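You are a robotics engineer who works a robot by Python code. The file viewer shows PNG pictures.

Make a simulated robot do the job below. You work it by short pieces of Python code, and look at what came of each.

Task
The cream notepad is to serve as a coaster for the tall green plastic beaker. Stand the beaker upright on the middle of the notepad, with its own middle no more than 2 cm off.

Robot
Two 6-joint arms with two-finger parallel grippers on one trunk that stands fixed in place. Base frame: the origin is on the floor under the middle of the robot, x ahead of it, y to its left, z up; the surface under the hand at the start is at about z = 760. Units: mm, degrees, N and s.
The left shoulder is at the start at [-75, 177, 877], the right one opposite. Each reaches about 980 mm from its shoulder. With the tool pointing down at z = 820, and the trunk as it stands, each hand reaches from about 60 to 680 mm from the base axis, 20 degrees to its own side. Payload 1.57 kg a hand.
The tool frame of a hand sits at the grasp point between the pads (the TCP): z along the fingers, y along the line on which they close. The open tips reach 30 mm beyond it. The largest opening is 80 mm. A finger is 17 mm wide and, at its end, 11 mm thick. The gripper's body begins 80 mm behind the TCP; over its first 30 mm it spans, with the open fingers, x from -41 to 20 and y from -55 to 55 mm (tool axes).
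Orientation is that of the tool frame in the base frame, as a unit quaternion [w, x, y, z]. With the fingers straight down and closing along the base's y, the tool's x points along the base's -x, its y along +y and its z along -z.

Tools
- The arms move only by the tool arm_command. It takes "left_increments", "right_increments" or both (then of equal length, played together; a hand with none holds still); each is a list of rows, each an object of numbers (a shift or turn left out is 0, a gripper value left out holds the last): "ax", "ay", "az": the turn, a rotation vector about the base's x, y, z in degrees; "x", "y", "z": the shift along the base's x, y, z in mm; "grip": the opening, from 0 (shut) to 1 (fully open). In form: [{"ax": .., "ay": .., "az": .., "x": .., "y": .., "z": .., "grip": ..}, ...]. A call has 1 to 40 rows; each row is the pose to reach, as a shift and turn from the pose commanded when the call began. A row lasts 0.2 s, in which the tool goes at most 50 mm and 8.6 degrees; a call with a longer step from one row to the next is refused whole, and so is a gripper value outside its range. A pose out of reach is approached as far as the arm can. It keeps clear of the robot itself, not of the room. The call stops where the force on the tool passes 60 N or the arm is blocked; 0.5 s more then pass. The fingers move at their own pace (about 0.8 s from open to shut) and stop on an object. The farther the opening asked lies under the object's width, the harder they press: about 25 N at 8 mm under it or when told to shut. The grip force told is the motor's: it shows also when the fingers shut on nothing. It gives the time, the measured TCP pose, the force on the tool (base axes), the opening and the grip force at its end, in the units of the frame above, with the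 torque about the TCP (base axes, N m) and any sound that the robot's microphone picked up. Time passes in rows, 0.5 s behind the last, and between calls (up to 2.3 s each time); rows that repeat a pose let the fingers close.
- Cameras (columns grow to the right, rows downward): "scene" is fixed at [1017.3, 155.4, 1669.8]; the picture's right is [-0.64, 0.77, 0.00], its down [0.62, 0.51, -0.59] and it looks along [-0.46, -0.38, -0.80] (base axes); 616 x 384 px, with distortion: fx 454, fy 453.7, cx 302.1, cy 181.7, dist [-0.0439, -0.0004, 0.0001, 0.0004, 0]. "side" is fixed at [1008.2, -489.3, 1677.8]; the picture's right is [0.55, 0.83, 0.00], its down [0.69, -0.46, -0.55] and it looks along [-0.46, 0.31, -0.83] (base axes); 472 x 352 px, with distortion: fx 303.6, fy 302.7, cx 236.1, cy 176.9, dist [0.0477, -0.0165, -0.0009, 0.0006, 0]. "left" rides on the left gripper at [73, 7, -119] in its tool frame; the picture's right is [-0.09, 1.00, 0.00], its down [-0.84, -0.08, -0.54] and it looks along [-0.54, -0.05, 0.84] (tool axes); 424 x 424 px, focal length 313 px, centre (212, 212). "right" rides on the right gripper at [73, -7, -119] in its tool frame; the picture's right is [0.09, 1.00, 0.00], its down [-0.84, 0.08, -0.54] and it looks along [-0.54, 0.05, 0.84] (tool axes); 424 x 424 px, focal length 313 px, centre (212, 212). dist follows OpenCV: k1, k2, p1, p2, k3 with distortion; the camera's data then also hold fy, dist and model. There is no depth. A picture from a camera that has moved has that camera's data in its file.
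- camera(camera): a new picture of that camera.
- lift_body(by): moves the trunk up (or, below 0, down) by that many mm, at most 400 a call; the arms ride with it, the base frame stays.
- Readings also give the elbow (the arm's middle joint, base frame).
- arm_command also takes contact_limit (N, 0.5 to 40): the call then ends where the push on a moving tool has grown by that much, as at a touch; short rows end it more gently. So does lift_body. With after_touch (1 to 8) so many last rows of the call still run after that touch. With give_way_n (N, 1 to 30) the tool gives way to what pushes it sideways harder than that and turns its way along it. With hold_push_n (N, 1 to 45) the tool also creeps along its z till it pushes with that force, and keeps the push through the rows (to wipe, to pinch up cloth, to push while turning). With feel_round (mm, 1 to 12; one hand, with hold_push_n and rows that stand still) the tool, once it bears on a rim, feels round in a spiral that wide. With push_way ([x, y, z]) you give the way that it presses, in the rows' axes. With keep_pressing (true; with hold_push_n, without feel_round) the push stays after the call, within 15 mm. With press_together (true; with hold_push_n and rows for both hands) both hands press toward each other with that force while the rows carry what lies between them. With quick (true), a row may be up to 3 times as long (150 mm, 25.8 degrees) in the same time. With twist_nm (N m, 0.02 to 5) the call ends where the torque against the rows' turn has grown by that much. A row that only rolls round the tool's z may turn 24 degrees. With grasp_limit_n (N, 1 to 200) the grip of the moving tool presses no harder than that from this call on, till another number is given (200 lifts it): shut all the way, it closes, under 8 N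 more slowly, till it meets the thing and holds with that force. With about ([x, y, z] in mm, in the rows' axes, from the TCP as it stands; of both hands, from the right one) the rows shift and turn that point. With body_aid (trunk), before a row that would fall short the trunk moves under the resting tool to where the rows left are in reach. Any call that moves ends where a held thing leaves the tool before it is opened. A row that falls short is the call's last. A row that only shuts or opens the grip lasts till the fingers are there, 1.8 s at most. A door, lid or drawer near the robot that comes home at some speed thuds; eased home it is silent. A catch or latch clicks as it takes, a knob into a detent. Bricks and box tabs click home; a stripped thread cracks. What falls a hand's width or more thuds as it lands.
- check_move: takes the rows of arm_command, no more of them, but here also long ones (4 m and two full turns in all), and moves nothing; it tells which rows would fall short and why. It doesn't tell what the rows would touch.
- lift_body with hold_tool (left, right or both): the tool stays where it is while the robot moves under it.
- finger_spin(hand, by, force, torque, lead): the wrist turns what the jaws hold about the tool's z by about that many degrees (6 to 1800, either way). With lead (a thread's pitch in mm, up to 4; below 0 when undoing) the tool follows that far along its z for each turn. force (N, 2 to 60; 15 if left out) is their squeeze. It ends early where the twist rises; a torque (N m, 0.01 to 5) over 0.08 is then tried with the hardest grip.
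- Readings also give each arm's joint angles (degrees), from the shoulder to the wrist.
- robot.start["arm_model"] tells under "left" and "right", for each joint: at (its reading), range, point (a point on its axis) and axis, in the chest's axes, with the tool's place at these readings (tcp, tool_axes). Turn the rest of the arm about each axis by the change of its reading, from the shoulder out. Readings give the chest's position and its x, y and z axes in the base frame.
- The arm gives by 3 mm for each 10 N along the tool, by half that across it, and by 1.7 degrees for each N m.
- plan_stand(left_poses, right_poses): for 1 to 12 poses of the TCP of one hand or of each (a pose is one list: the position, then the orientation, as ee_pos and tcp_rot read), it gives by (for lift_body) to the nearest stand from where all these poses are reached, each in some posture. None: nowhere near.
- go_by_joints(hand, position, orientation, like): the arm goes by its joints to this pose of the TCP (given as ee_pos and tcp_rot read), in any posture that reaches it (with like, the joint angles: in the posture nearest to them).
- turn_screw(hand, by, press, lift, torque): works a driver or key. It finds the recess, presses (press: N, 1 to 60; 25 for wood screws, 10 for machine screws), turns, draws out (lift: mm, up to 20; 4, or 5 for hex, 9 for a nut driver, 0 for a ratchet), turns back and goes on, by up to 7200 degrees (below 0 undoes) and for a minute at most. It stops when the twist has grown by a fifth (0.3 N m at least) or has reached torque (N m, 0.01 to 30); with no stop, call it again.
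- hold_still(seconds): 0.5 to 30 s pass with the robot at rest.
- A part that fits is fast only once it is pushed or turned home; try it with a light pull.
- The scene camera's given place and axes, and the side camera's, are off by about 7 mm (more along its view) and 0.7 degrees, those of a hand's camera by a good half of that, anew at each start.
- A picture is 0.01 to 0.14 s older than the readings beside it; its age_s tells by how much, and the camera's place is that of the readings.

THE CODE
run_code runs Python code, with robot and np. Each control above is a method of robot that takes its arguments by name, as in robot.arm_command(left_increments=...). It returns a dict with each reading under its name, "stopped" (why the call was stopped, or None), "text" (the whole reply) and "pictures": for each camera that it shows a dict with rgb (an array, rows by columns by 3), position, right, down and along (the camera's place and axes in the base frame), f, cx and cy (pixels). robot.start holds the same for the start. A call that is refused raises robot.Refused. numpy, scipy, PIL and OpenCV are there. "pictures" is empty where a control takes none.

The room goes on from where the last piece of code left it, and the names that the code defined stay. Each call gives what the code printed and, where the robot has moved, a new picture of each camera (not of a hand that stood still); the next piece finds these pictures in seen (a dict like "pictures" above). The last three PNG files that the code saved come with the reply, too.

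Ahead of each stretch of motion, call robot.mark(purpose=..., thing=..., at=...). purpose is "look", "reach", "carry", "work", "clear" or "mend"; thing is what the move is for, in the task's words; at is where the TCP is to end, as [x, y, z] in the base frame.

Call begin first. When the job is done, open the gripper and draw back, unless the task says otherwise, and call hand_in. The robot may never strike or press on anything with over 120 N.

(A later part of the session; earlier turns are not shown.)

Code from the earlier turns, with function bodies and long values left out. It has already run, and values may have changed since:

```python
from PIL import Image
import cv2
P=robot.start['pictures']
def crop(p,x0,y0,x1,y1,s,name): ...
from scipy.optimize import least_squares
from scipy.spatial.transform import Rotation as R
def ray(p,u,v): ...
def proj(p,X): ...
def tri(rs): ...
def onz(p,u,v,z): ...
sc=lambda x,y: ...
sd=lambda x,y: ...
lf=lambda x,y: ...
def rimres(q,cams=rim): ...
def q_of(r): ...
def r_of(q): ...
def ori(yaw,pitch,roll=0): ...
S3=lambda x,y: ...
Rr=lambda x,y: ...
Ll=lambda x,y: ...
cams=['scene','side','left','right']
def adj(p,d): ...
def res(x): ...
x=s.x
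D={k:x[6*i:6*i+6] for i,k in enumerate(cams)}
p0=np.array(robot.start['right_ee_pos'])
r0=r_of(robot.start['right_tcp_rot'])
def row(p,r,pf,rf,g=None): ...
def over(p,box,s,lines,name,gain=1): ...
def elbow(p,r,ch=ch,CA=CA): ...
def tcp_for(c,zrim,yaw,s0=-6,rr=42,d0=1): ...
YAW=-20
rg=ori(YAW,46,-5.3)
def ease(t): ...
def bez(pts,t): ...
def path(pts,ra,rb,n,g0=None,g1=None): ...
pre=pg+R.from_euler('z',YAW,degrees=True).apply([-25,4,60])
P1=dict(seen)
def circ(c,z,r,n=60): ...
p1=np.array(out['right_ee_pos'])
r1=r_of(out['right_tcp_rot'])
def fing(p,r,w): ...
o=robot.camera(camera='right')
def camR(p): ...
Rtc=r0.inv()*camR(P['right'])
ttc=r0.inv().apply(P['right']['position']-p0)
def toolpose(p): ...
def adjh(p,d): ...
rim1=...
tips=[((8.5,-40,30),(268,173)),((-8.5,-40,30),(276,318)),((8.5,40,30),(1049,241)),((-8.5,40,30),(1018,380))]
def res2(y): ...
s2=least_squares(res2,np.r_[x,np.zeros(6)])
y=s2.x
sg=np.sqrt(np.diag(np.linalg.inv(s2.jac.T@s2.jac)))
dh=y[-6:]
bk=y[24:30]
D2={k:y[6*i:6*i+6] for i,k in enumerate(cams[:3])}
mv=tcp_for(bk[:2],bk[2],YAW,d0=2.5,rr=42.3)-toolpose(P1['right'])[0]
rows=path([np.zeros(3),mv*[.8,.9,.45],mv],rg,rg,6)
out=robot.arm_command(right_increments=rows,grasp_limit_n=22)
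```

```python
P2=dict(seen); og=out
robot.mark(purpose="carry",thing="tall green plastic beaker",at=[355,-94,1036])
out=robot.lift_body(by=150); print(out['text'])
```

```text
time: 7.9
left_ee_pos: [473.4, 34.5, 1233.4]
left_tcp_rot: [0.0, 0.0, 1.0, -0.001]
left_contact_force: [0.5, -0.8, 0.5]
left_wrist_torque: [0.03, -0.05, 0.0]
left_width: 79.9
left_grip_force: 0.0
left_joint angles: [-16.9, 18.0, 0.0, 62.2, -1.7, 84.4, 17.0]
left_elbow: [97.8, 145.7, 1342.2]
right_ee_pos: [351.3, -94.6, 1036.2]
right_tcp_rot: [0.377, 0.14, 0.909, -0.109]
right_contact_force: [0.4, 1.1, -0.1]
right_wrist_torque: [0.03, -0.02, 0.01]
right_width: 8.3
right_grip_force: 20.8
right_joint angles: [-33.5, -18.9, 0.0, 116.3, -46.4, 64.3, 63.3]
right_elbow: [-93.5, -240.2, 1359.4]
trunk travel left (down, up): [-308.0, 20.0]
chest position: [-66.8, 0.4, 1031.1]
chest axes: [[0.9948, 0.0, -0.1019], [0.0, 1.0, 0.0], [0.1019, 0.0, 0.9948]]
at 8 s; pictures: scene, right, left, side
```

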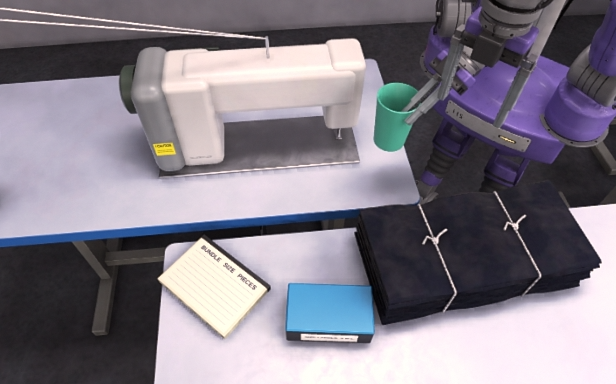

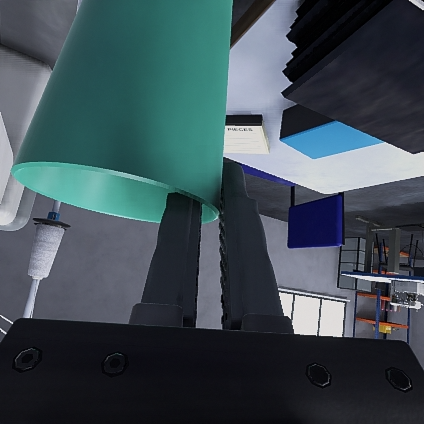

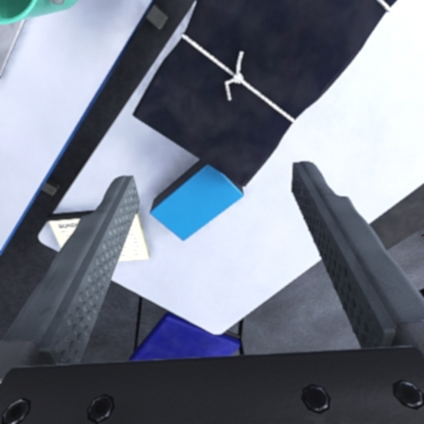

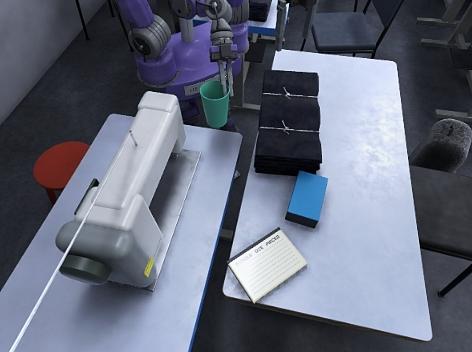

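```python
P3=dict(seen); ch3=np.array(out['chest position']); CA3=np.array(out['chest axes'])
p3,r3=toolpose(P3['right']); print(p3,(r3*rg.inv()).as_rotvec(degrees=True), toolpose(P2['right'])[0])
def green_edges(p):
    im=p['rgb'].astype(float); g=im[...,1]-im[...,0]
    m=((g>22)&(im[...,1]>im[...,2]-4)).astype('uint8')
    n,lab,st,_=cv2.connectedComponentsWithStats(m); m=(lab==1+np.argmax(st[1:,4])).astype('uint8')
    return m
c3=p3-R.from_euler('z',YAW,degrees=True).apply([-6,42.3,-2.5])
padc=y[30:42].reshape(4,3); pl=np.vstack([padc,padc[:1]])
cr=adjh(P3['right'],dh)
over(cr,(0,0,300,240),5,[circ(c3,c3[2],46),circ(c3,c3[2]-60,40.7),pl],'a.png',1.2)
over(adj(P3['side'],D2['side']),(170,50,270,150),9,[circ(c3,c3[2],46),circ(c3,c3[2]-131.8,34.3)],'b.png',1.3)
over(adj(P3['scene'],D2['scene']),(350,65,450,165),9,[circ(c3,c3[2],46),circ(c3,c3[2]-131.8,34.3)],'c.png',1.1)
tgt=tcp_for(padc.mean(0),776.5+132,YAW,d0=2.5)
rows=path([p3,[600,-140,1045],tgt+[-15,4,110],tgt+[0,0,25]],rg,rg,20)
print(tgt,robot.check_move(right_increments=rows+[row(tgt-[0,0,15],rg,p3,rg)])['text'])
for w in rows+[row(tgt,rg,p3,rg)]:
    p=p3+[w['x'],w['y'],w['z']]; print(p.round(),elbow(p,rg,ch3,CA3))
```

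```text
[ 350.82846162  -92.46126415 1035.81516471] [0.02553945 0.10339008 0.16455783] [355.15528488 -93.48644227 886.58859435]
[ 824.22333092 -210.73833975  906.        ] every row is in reach
[ 356.  -93. 1036.] {'W': array([ 212.,  -26., 1188.]), 'E': array([ -94., -235., 1361.]), 'B': array([ 129.,  -80., 1197.]), 'L': 255, 'j2': -18, 'j4': 116}
[ 372.  -96. 1036.] {'W': array([ 228.,  -29., 1189.]), 'E': array([ -85., -225., 1364.]), 'B': array([ 142.,  -80., 1197.]), 'L': 265, 'j2': -16, 'j4': 117}
[ 396. -101. 1037.] {'W': array([ 252.,  -34., 1189.]), 'E': array([ -70., -211., 1368.]), 'B': array([ 164.,  -80., 1198.]), 'L': 280, 'j2': -13, 'j4': 117}
[ 427. -108. 1037.] {'W': array([ 283.,  -40., 1190.]), 'E': array([ -48., -197., 1370.]), 'B': array([ 192.,  -81., 1199.]), 'L': 301, 'j2': -8, 'j4': 117}
[ 464. -116. 1037.] {'W': array([ 320.,  -48., 1189.]), 'E': array([ -20., -183., 1371.]), 'B': array([ 227.,  -84., 1199.]), 'L': 328, 'j2': -3, 'j4': 117}
[ 505. -125. 1036.] {'W': array([ 361.,  -58., 1188.]), 'E': array([  12., -172., 1368.]), 'B': array([ 266.,  -88., 1198.]), 'L': 359, 'j2': 3, 'j4': 117}
[ 548. -135. 1034.] {'W': array([ 405.,  -68., 1186.]), 'E': array([  47., -164., 1361.]), 'B': array([ 308.,  -93., 1196.]), 'L': 393, 'j2': 9, 'j4': 116}
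[ 592. -146. 1031.] {'W': array([ 448.,  -79., 1183.]), 'E': array([  82., -158., 1349.]), 'B': array([ 351.,  -99., 1193.]), 'L': 429, 'j2': 15, 'j4': 114}
[ 635. -157. 1025.] {'W': array([ 491.,  -90., 1178.]), 'E': array([ 117., -156., 1334.]), 'B': array([ 393., -107., 1188.]), 'L': 464, 'j2': 21, 'j4': 112}
[ 675. -168. 1019.] {'W': array([ 531., -101., 1171.]), 'E': array([ 149., -155., 1316.]), 'B': array([ 433., -114., 1181.]), 'L': 498, 'j2': 27, 'j4': 109}
[ 712. -178. 1010.] {'W': array([ 568., -111., 1163.]), 'E': array([ 178., -155., 1295.]), 'B': array([ 469., -122., 1173.]), 'L': 529, 'j2': 33, 'j4': 107}
[ 743. -187. 1001.] {'W': array([ 599., -119., 1153.]), 'E': array([ 204., -157., 1272.]), 'B': array([ 500., -129., 1163.]), 'L': 556, 'j2': 39, 'j4': 104}
[ 769. -194.  990.] {'W': array([ 625., -127., 1142.]), 'E': array([ 225., -158., 1249.]), 'B': array([ 526., -134., 1152.]), 'L': 578, 'j2': 44, 'j4': 102}
[ 789. -200.  978.] {'W': array([ 645., -133., 1131.]), 'E': array([ 242., -160., 1228.]), 'B': array([ 546., -139., 1141.]), 'L': 595, 'j2': 49, 'j4': 100}
[ 804. -205.  967.] {'W': array([ 660., -137., 1119.]), 'E': array([ 254., -161., 1209.]), 'B': array([ 560., -143., 1129.]), 'L': 607, 'j2': 52, 'j4': 99}
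[ 813. -208.  956.] {'W': array([ 670., -140., 1108.]), 'E': array([ 263., -162., 1194.]), 'B': array([ 570., -145., 1118.]), 'L': 615, 'j2': 55, 'j4': 98}
[ 819. -209.  946.] {'W': array([ 675., -142., 1098.]), 'E': array([ 269., -162., 1183.]), 'B': array([ 576., -147., 1108.]), 'L': 619, 'j2': 57, 'j4': 98}
[ 823. -210.  938.] {'W': array([ 679., -143., 1090.]), 'E': array([ 272., -162., 1177.]), 'B': array([ 579., -148., 1100.]), 'L': 621, 'j2': 59, 'j4': 98}
[ 824. -211.  933.] {'W': array([ 680., -143., 1085.]), 'E': array([ 274., -162., 1173.]), 'B': array([ 581., -148., 1095.]), 'L': 622, 'j2': 59, 'j4': 98}
[ 824. -211.  931.] {'W': array([ 680., -143., 1083.]), 'E': array([ 274., -163., 1172.]), 'B': array([ 581., -148., 1093.]), 'L': 622, 'j2': 59, 'j4': 98}
[ 824. -211.  906.] {'W': array([ 680., -143., 1058.]), 'E': array([ 279., -162., 1162.]), 'B': array([ 581., -148., 1068.]), 'L': 620, 'j2': 61, 'j4': 101}
at 8 s; pictures: scene, side, a.png, b.png, c.png
```

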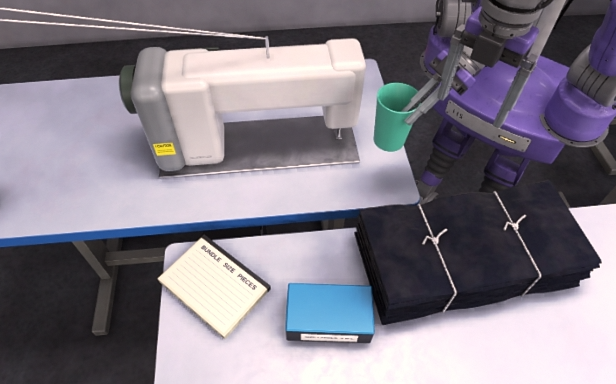

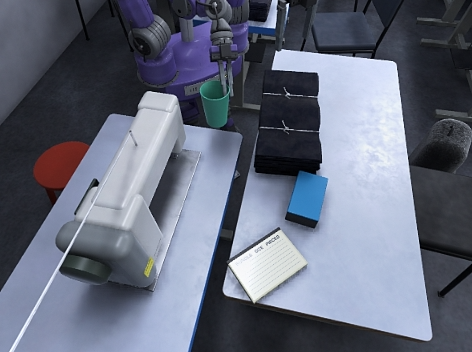

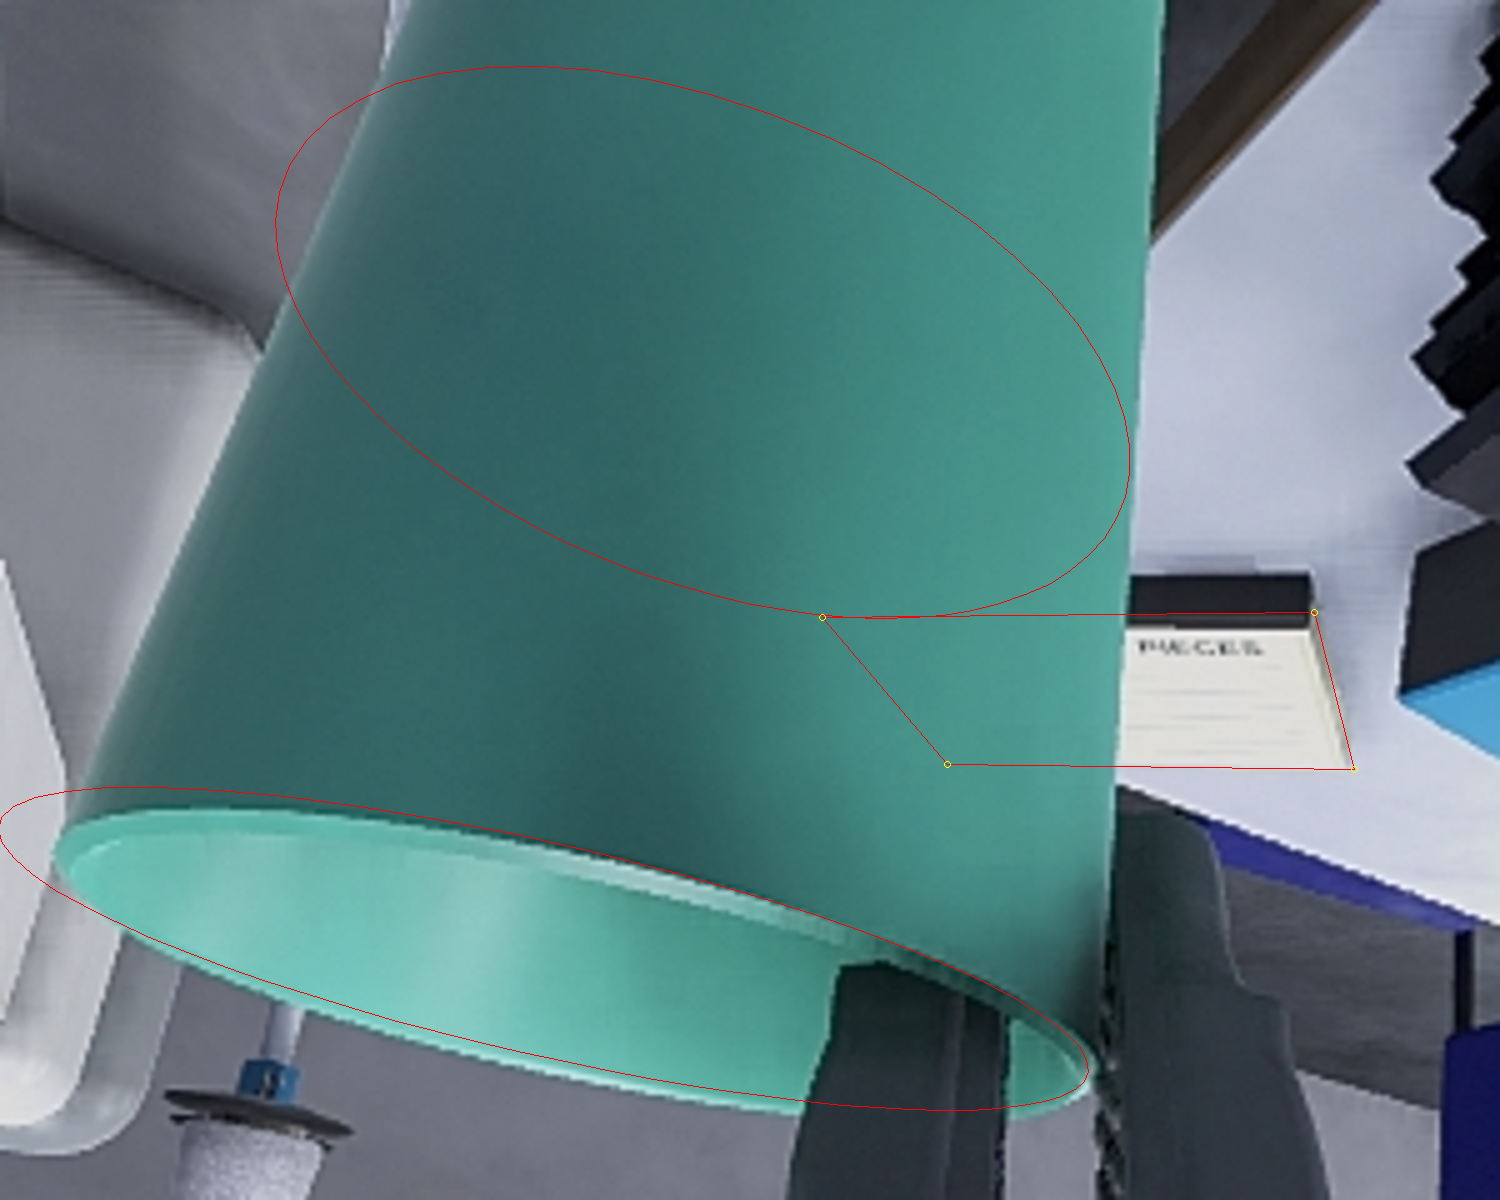

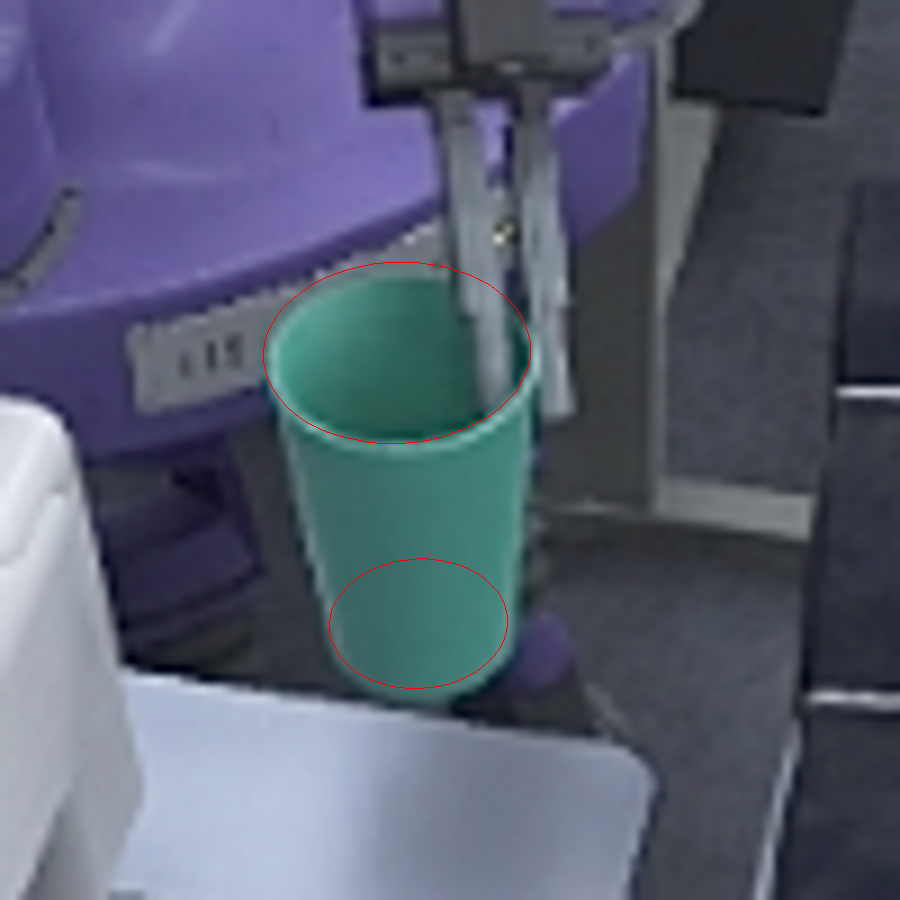

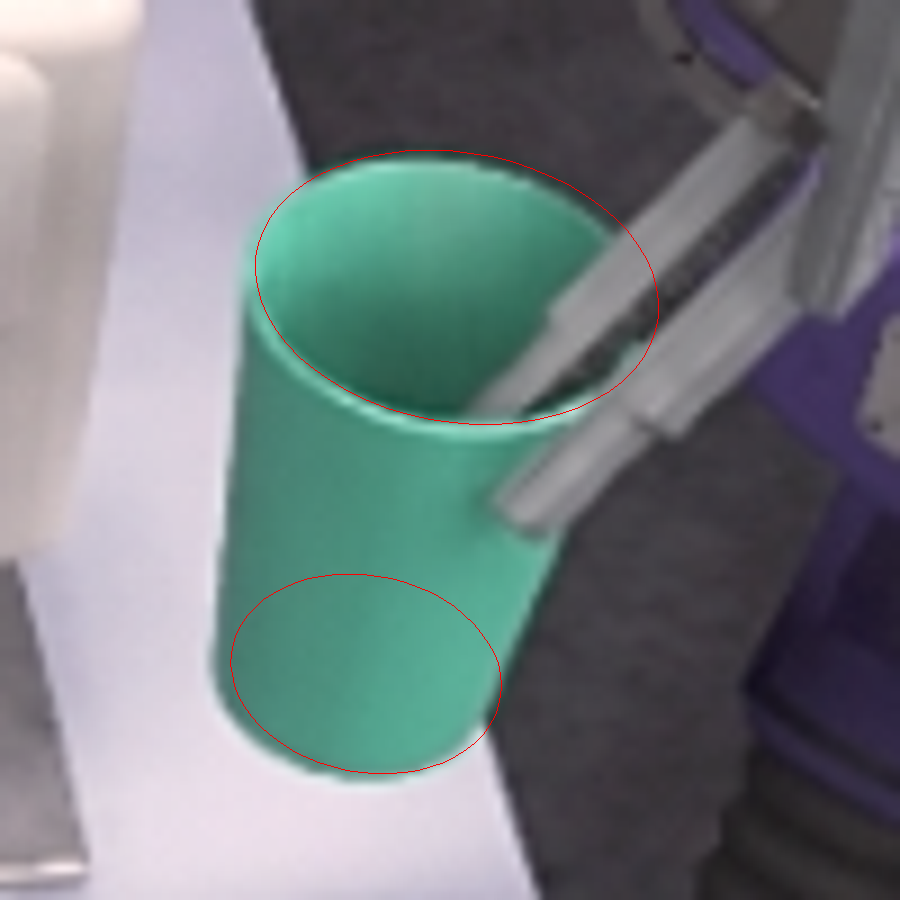

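```python
tgt=tcp_for(padc.mean(0),776.5+132,YAW,s0=-10.5,rr=42,d0=2.5)
rows=path([p3,[600,-150,1040],tgt+[-15,0,110],tgt+[0,0,20]],rg,rg,18)
robot.mark(purpose="carry",thing="tall green plastic beaker",at=[float(v) for v in tgt])
out=robot.arm_command(right_increments=rows); print(out['text'])
```

```text
time: 10.5
left_ee_pos: [476.7, 35.6, 1233.3]
left_tcp_rot: [0.0, 0.0, 1.0, -0.001]
left_contact_force: [0.1, -0.6, -0.2]
left_wrist_torque: [0.03, 0.0, -0.03]
left_width: 79.9
left_grip_force: 0.0
left_joint angles: [-16.9, 18.0, 0.0, 62.0, -1.7, 84.3, 17.0]
left_elbow: [97.9, 145.2, 1343.6]
right_ee_pos: [689.4, -177.8, 1013.8]
right_tcp_rot: [0.377, 0.14, 0.909, -0.11]
right_contact_force: [-0.4, -0.2, 0.5]
right_wrist_torque: [0.01, 0.0, -0.03]
right_width: 0.0
right_grip_force: 0.0
right_joint angles: [-6.7, 29.2, 0.0, 108.9, -32.1, 47.0, 38.2]
right_elbow: [158.5, -155.2, 1308.9]
right joints allow a turn about the tool's z of: [130.0, -210.0]
trunk travel left (down, up): [-308.0, 20.0]
chest position: [-64.9, 1.0, 1031.3]
chest axes: [[0.9946, 0.0, -0.1037], [0.0, 1.0, 0.0001], [0.1037, -0.0001, 0.9946]]
heard: thud
stopped in row 10 (right hand): the held thing left the tool; the commanded pose is now the measured one
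at 11 s; pictures: scene, right, side
```

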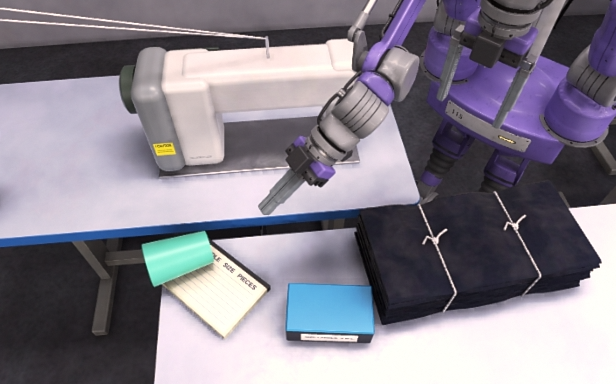

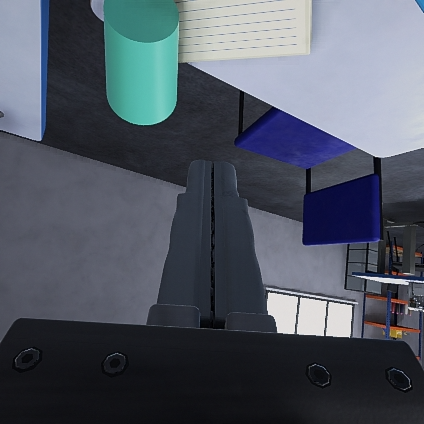

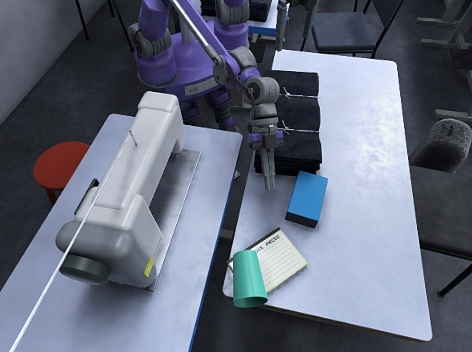

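```python
P4=dict(seen); o4=out
P5={k:robot.camera(camera=k)['pictures'][k] for k in cams}
crop(P5['scene'],100,190,300,384,6,'a.png')
crop(P5['side'],180,190,340,352,7,'b.png')
Image.fromarray(np.hstack([P5['right']['rgb'],P5['left']['rgb']])).resize((1696,848),Image.BICUBIC).save('c.png')
```

```text
at 11 s; pictures: a.png, b.png, c.png
```

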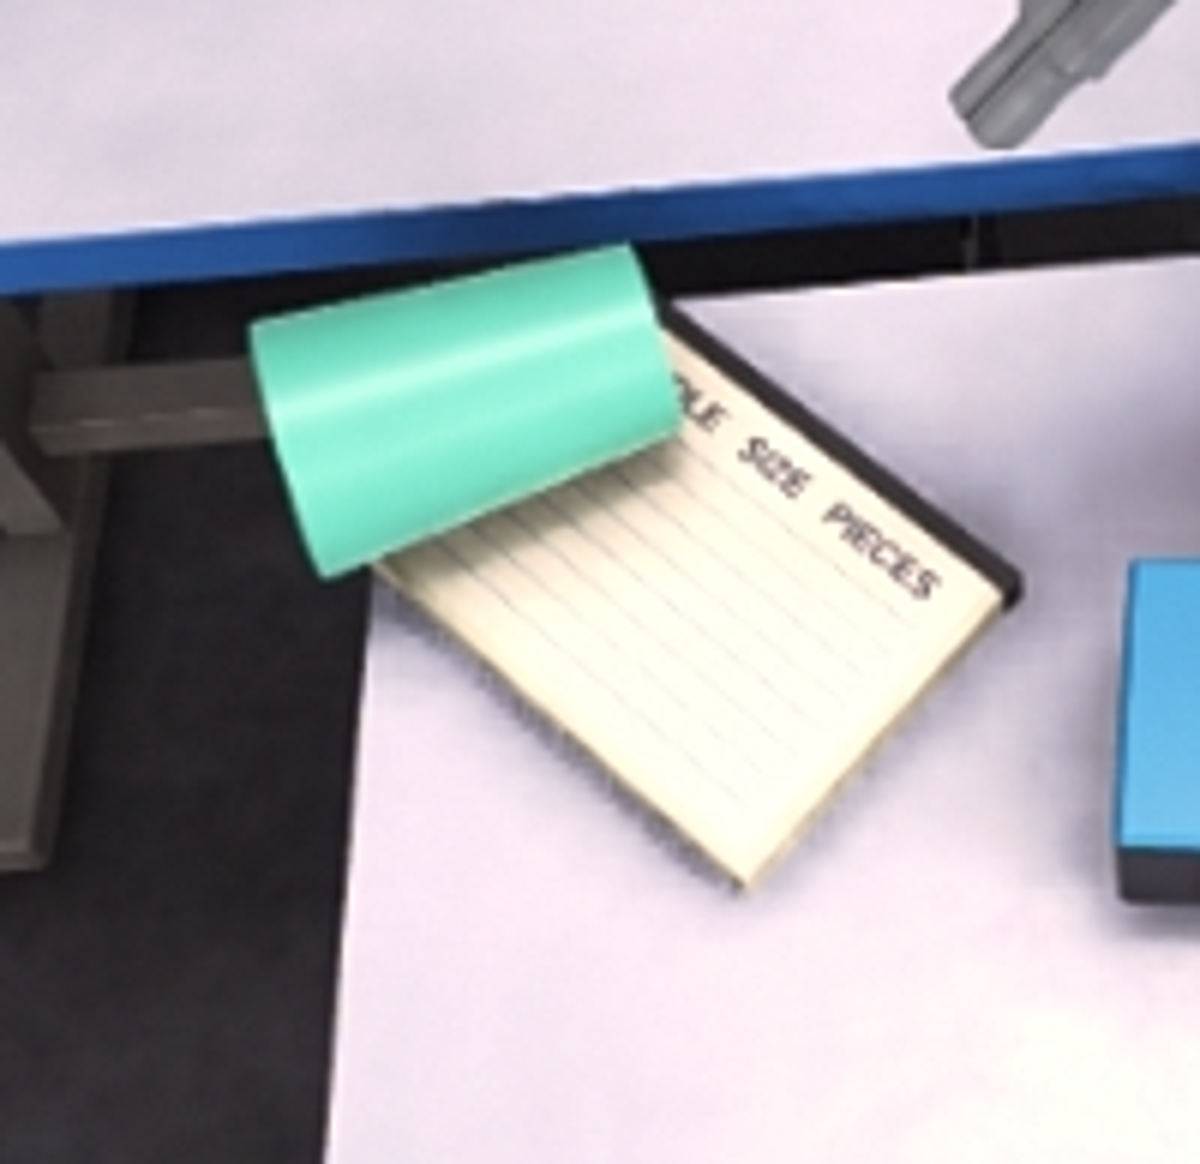

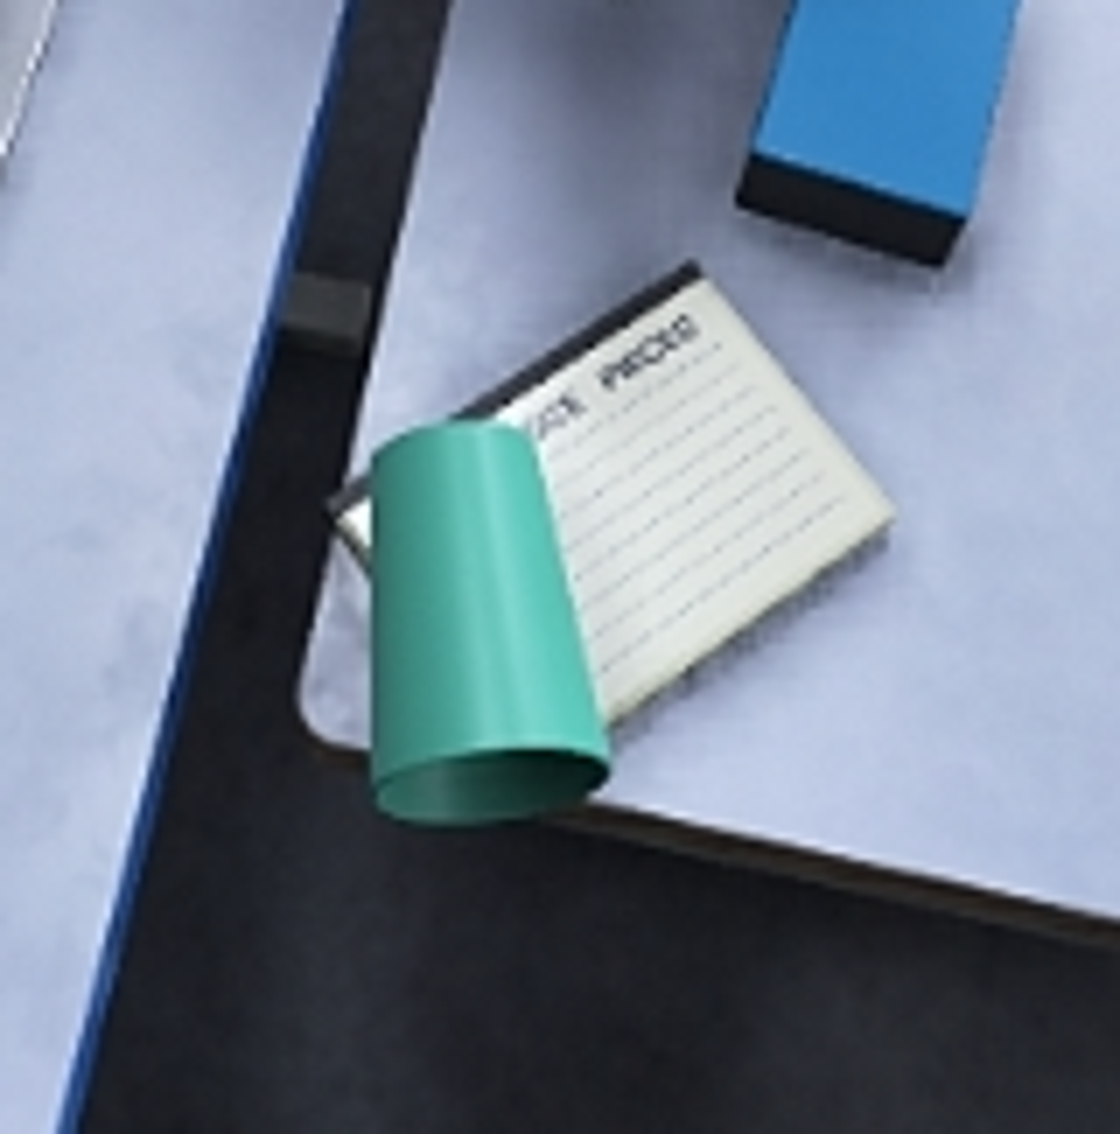

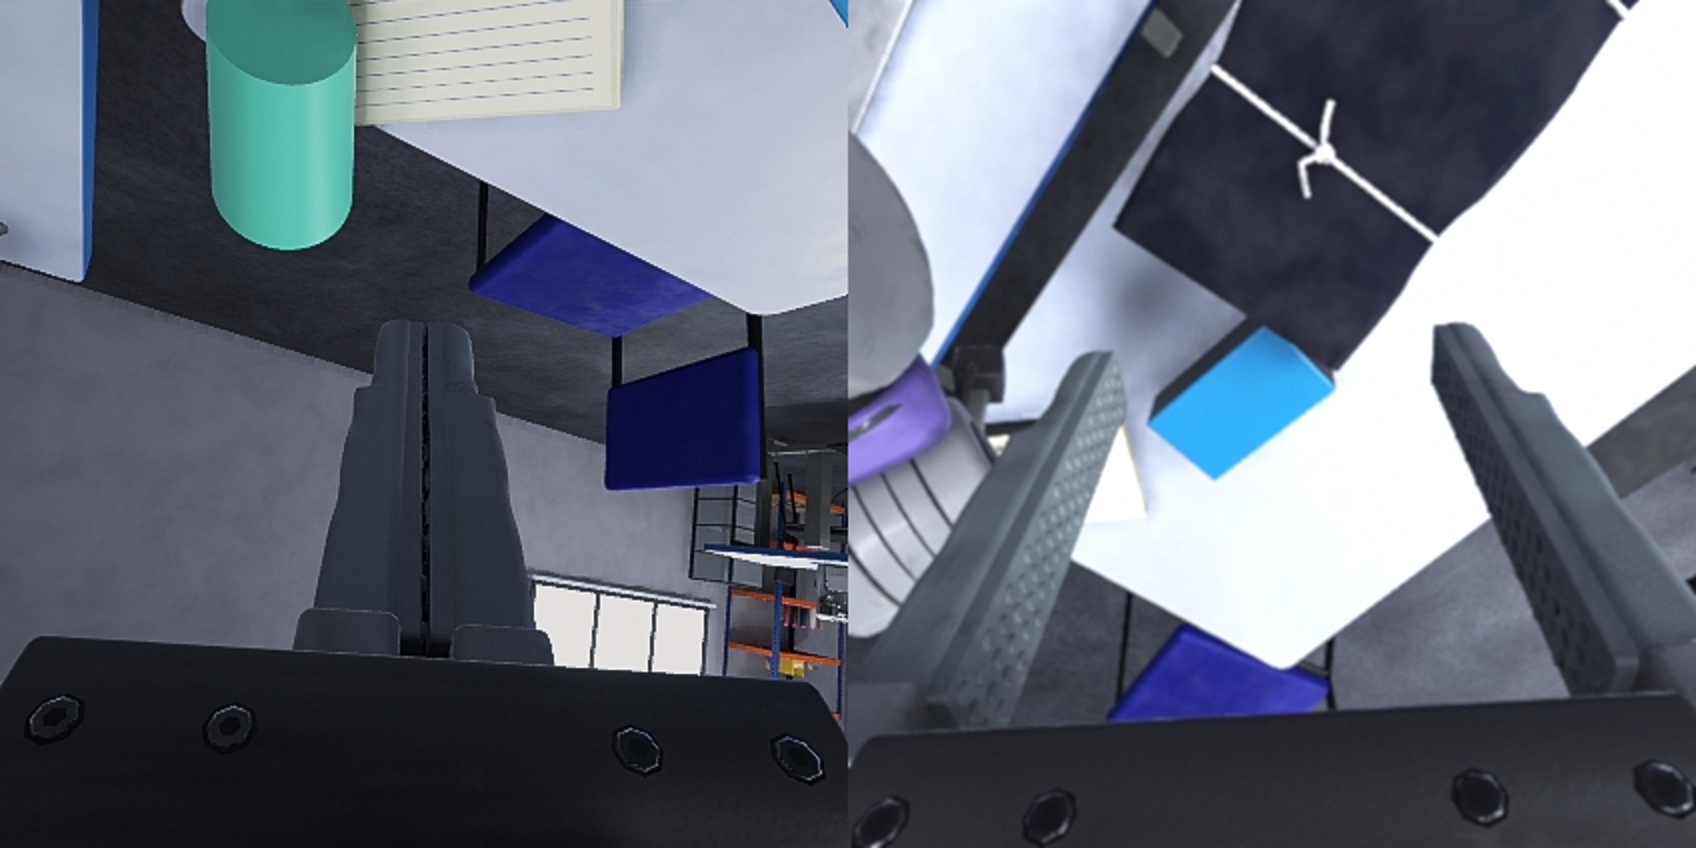

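```python
def camc(k,p): return adjh(p,dh) if k=='right' else adj(p,D2[k])
def contour(p):
    im=p['rgb'].astype(np.float32); g=(im[...,1]-im[...,0])/(im[...,1]+im[...,0]+30)
    g4=cv2.resize(g,None,fx=4,fy=4,interpolation=cv2.INTER_CUBIC)
    m=(g4>.085).astype('uint8')
    m=cv2.morphologyEx(m,cv2.MORPH_OPEN,np.ones((7,7),np.uint8)); m=cv2.morphologyEx(m,cv2.MORPH_CLOSE,np.ones((21,21),np.uint8))
    n,lab,st,_=cv2.connectedComponentsWithStats(m); m=(lab==1+np.argmax(st[1:,4])).astype('uint8')
    c=max(cv2.findContours(m,cv2.RETR_EXTERNAL,cv2.CHAIN_APPROX_NONE)[0],key=len)[:,0]
    c=(c+.5)/4; H,W=g.shape
    return c[(c[:,0]>1.5)&(c[:,1]>1.5)&(c[:,0]<W-1.5)&(c[:,1]<H-1.5)][::8]
def axis(az,el): az,el=np.radians([az,el]); return np.array([np.cos(az)*np.cos(el),np.sin(az)*np.cos(el),np.sin(el)])
def ring(c,a,r,n=72):
    u=np.cross(a,[.3,.9,.1]);u/=np.linalg.norm(u);v=np.cross(a,u);t=np.linspace(0,2*np.pi,n)
    return c+r*(np.outer(np.cos(t),u)+np.outer(np.sin(t),v))
def silres(cam,pts,b,a,rb,rt,h):
    hull=cv2.convexHull(proj(cam,np.vstack([ring(b,a,rb),ring(b+a*h,a,rt)])).astype(np.float32))
    return [cv2.pointPolygonTest(hull,(float(u),float(v)),True) for u,v in pts]
def fitb(PP,q0,ks=('scene','side','right'),free=False,dims=(34.3,46,132)):
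    cs={k:(camc(k,PP[k]),contour(PP[k])) for k in ks}
    def f(q):
        d=(q[5],dims[1],q[6]) if free else dims
        return np.concatenate([silres(c,pt,q[:3],axis(*q[3:5]),*d) for c,pt in cs.values()])
    q0=np.array(list(q0)+([dims[0],dims[2]] if free else []),float)
    s=least_squares(lambda e:f(q0+e-100),np.full(len(q0),100.),diff_step=1e-3,loss='soft_l1'); return q0+s.x-100,np.std(s.fun)
for PP in (P4,P5):
    for fr in (False,True):
        q,e=fitb(PP,[785,-320,811,-52,5],free=fr); print(q.round(1),e)
print(fitb(P5,q[:5],ks=('right',)),fitb(P5,q[:5],ks=('scene','side')))
print('grip pictures',contour(P2['right']).mean(0),contour(P3['right']).mean(0))
ch4=np.array(o4['chest position']); CA4=np.array(o4['chest axes']); p4,r4=toolpose(P5['right'])
e=elbow(p4,r4,ch4,CA4); print(e)
sk4=np.array([np.array([30,-176.6,0])@CA4+ch4,e['E'],e['B'],e['W'],p4])
over(camc('scene',P5['scene']),(250,0,480,220),6,[sk4],'a.png',1.3)
over(camc('side',P5['side']),(110,0,300,200),7,[sk4],'b.png',1.5)
a=axis(*q[3:5])
over(camc('right',P5['right']),(70,0,330,160),5,[ring(q[:3],a,q[5]),ring(q[:3]+a*q[6],a,46),pl],'c.png',1.1)
```

```text
[ 764.4 -291.1  858.9  -31.8  -14.1] 44.96599502088717
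[604.7 -12.9 977.8 -55.2 -18.6  27.5 875. ] 11.822931473220175
[ 764.4 -292.   858.2  -31.9  -13.9] 44.96796283490845
[544.4 -89.1 861.5 -41.7  -1.5  20.  716. ] 8.856190656122628
(array([ 801.82278679, -304.74945441,  887.18329228,  122.93214996,
       -113.86041348]), np.float64(0.6088305131690334)) (array([ 792.91564442, -231.85883842, 1001.64926234,  -35.82497242,
        -21.90965915]), np.float64(43.34032496657177))
grip pictures [143.59458457 145.65096439] [144.10294118 146.54558824]
{'W': array([ 544., -110., 1167.]), 'E': array([ 160., -156., 1310.]), 'B': array([ 446., -122., 1177.]), 'L': 506, 'j2': 29, 'j4': 109}
at 11 s; pictures: a.png, b.png, c.png
```

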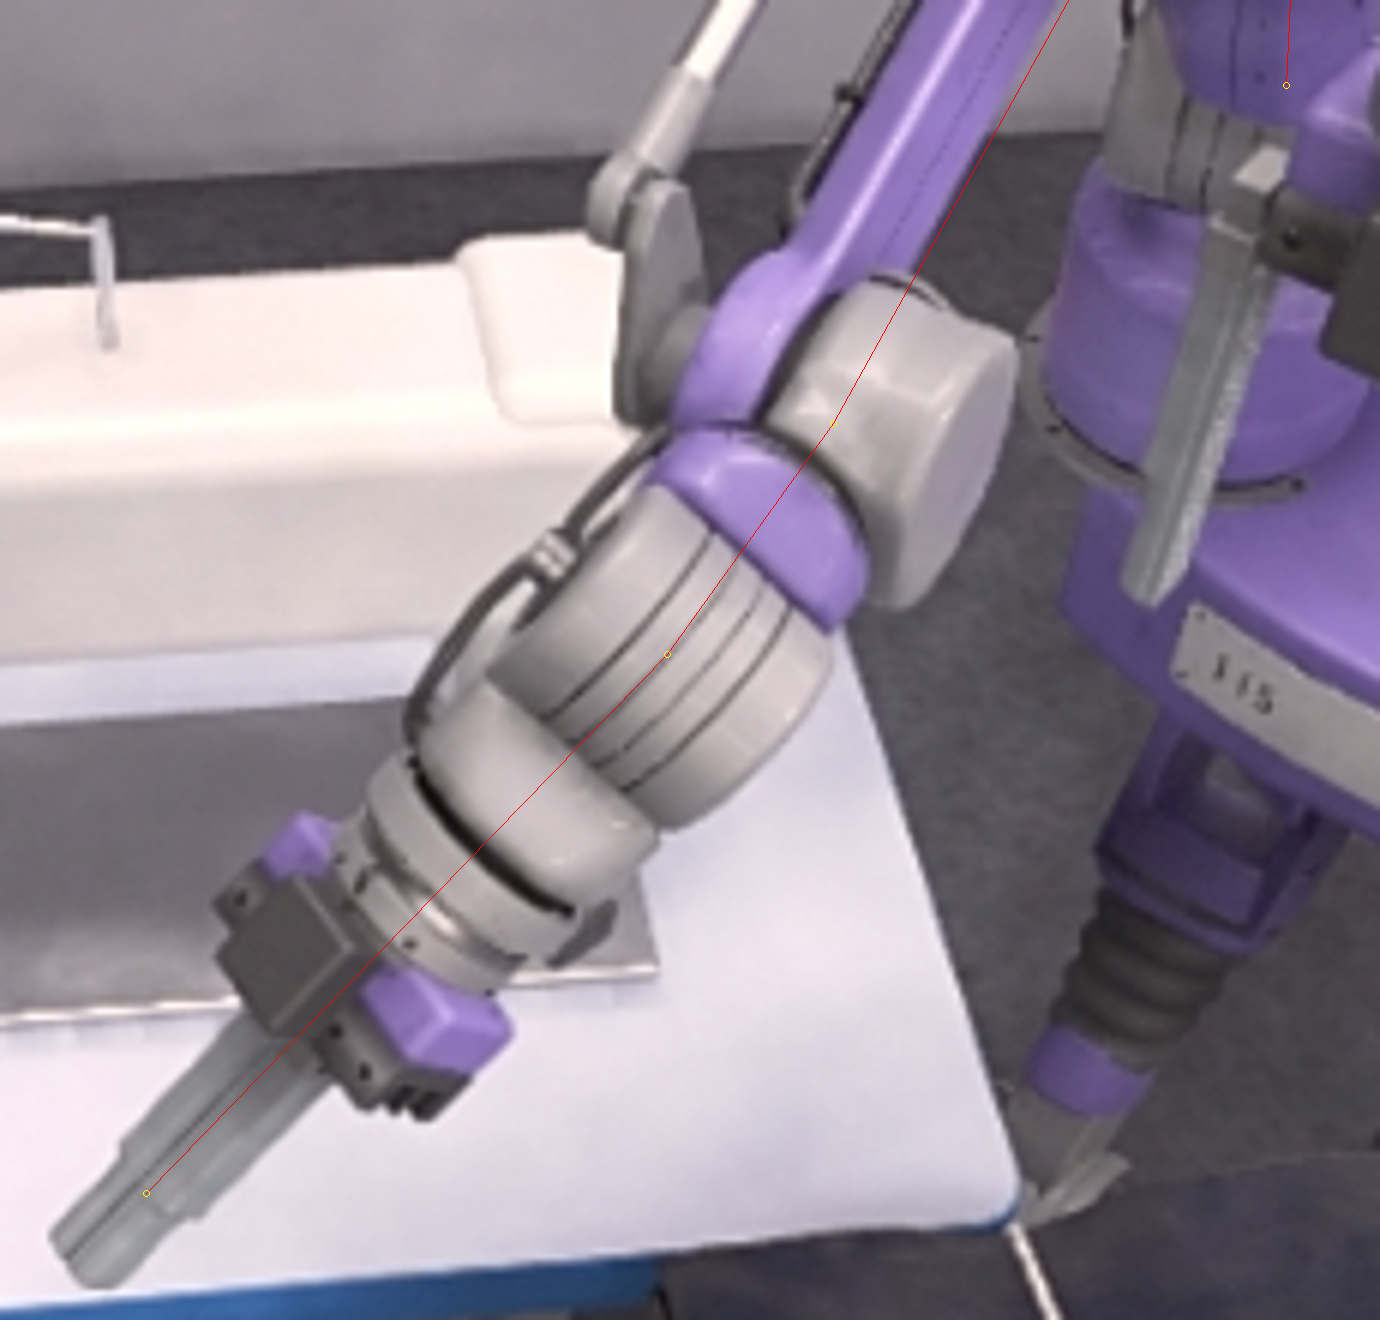

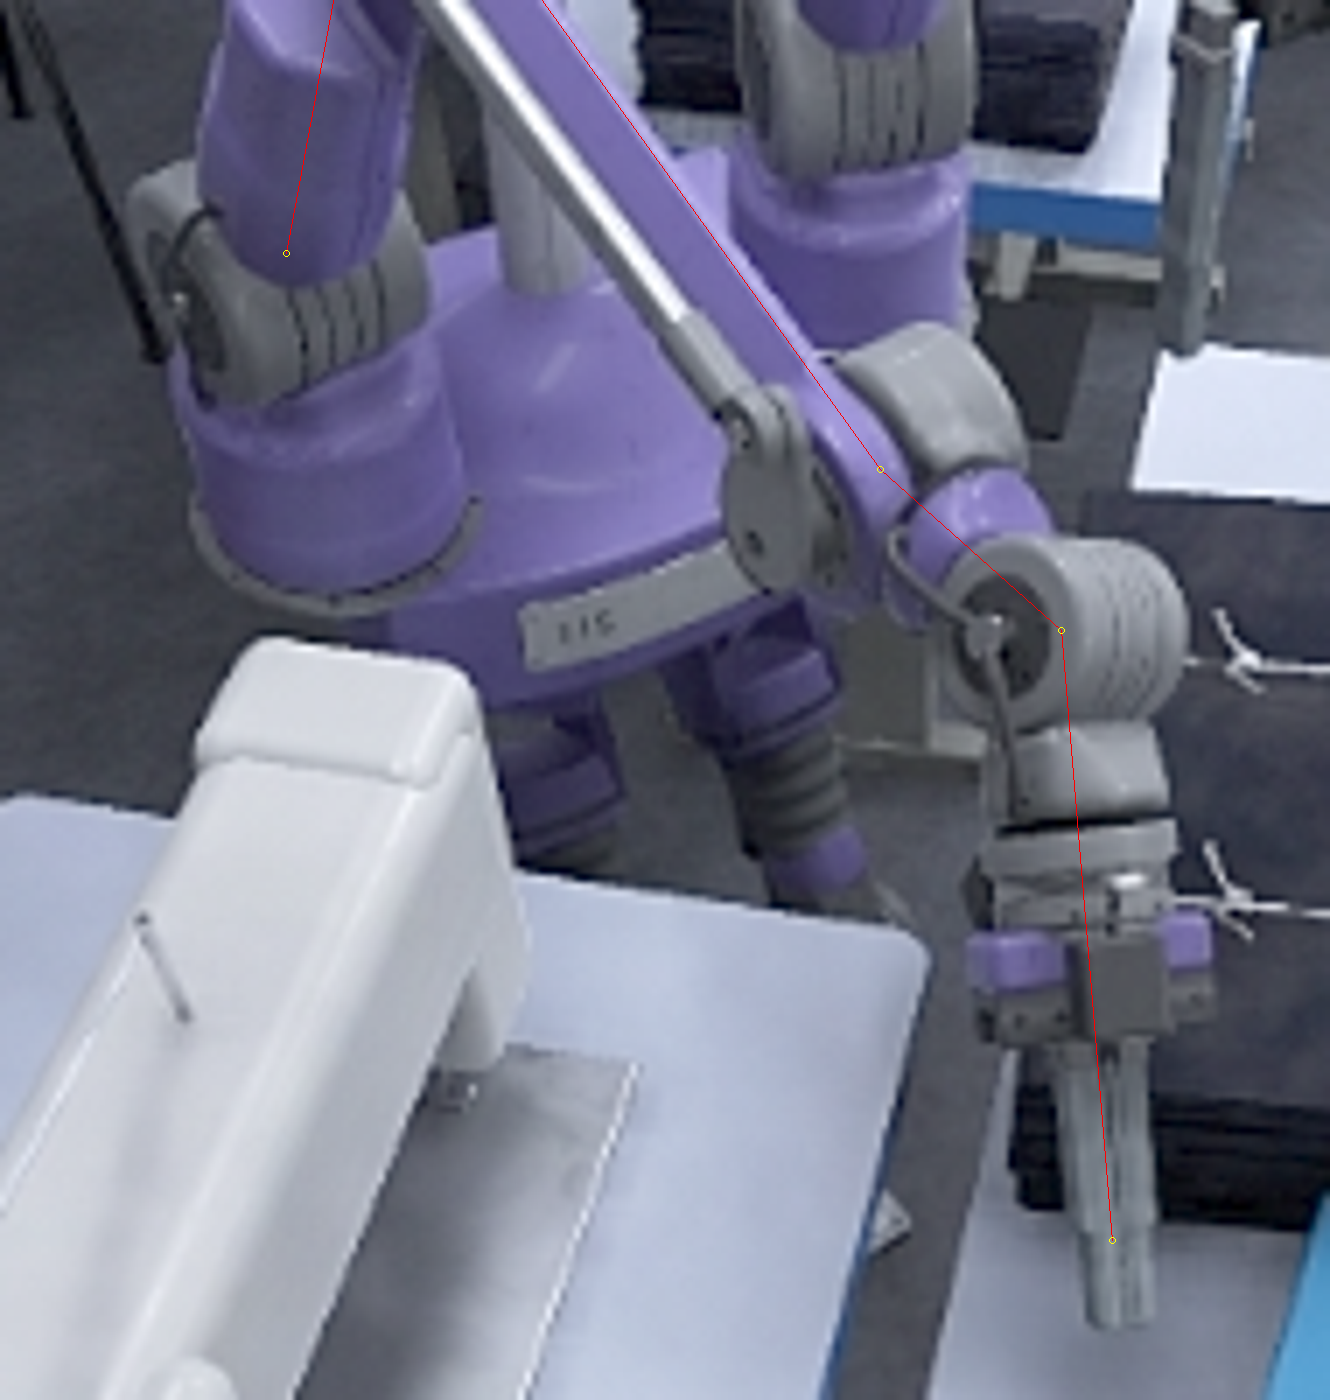

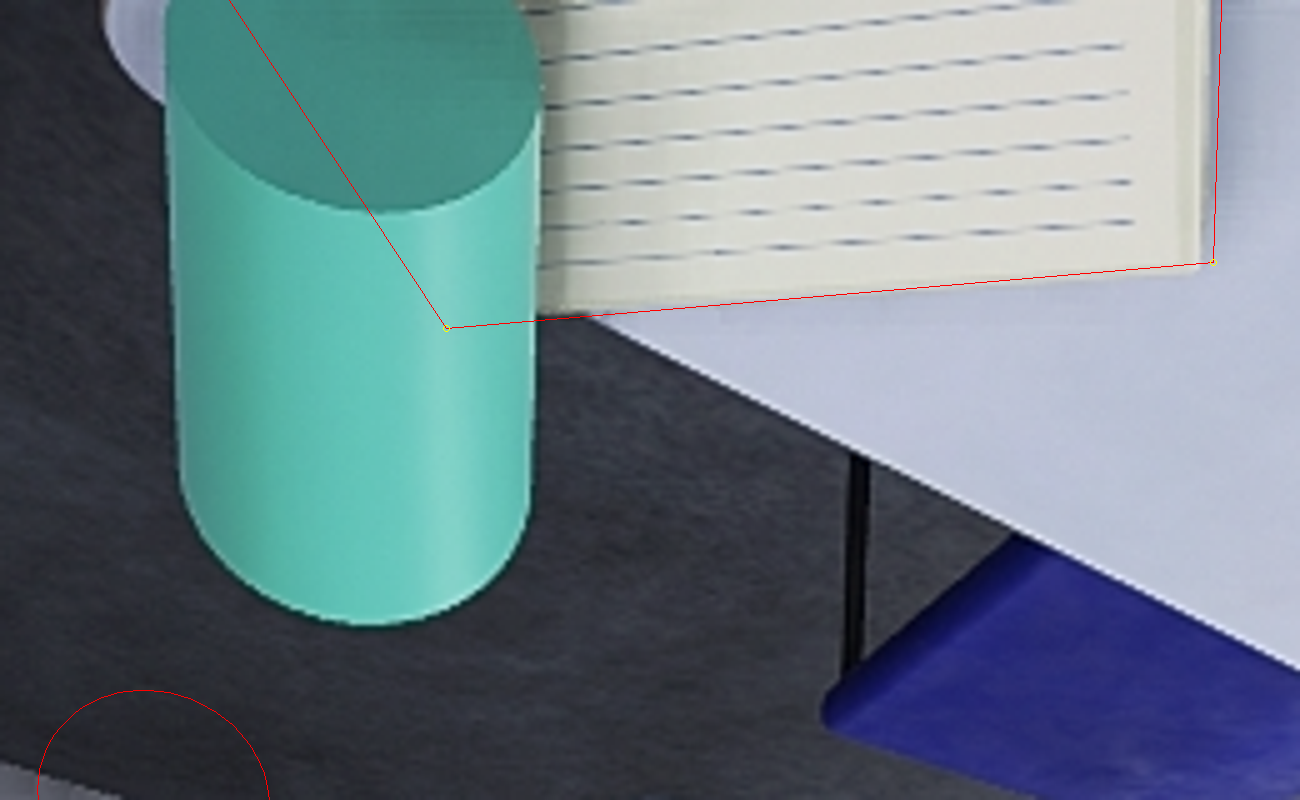

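```python
def contour(p,th=.07):
    im=p['rgb'].astype(np.float32); g=np.minimum(im[...,1]-im[...,0],3.5*(im[...,1]-im[...,2]+3))/(im[...,1]+im[...,0]+60)
    g4=cv2.resize(g,None,fx=4,fy=4,interpolation=cv2.INTER_CUBIC)
    m=(g4>th).astype('uint8')
    m=cv2.morphologyEx(m,cv2.MORPH_OPEN,np.ones((7,7),np.uint8)); m=cv2.morphologyEx(m,cv2.MORPH_CLOSE,np.ones((21,21),np.uint8))
    n,lab,st,_=cv2.connectedComponentsWithStats(m); m=(lab==1+np.argmax(st[1:,4])).astype('uint8')
    c=max(cv2.findContours(m,cv2.RETR_EXTERNAL,cv2.CHAIN_APPROX_NONE)[0],key=len)[:,0]
    c=(c+.5)/4; H,W=g.shape
    return c[(c[:,0]>1.5)&(c[:,1]>1.5)&(c[:,0]<W-1.5)&(c[:,1]<H-1.5)][::8]
for PP in (P4,P5):
    for fr in (False,True):
        q,e=fitb(PP,[785,-320,811,-52,5],free=fr); print(q.round(1),e)
print(fitb(P5,q[:5],ks=('right',)),fitb(P5,q[:5],ks=('scene','side')))
print('start',fitb(P,[344,-134,757,0,89.5],ks=('scene','side'),free=True))
a=axis(*q[3:5]); L=[ring(q[:3],a,q[5]),ring(q[:3]+a*q[6],a,46),pl]
over(camc('right',P5['right']),(70,0,330,160),5,L,'c.png',1.1)
over(camc('scene',P5['scene']),(130,210,290,350),7,L,'a.png',1.)
over(camc('side',P5['side']),(210,210,320,320),9,L,'b.png',1.)
```

```text
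[ 771.6 -303.6  813.2  -28.     4. ] 0.807614918448088
[ 770.5 -303.1  813.3  -28.     3.8   34.4  133.8] 0.7944857697381077
[ 771.5 -304.2  813.3  -28.3    3.8] 0.8210821478212793
[ 770.5 -303.7  813.3  -28.3    3.6   34.4  133.7] 0.8042142082917703
(array([ 772.05545953, -305.01492839,  811.6218747 ,  -28.15280119,
          4.45720266]), np.float64(0.546040733440574)) (array([ 772.25785572, -303.48246151,  814.58053539,  -27.91981523,
          4.83338046]), np.float64(0.900713303690456))
start (array([ 365.37143217, -123.00411542,  778.31861515,   24.49688752,
        102.67953249,   28.14186439,  119.20556867]), np.float64(1.2547726347814385))
at 11 s; pictures: c.png, a.png, b.png
```

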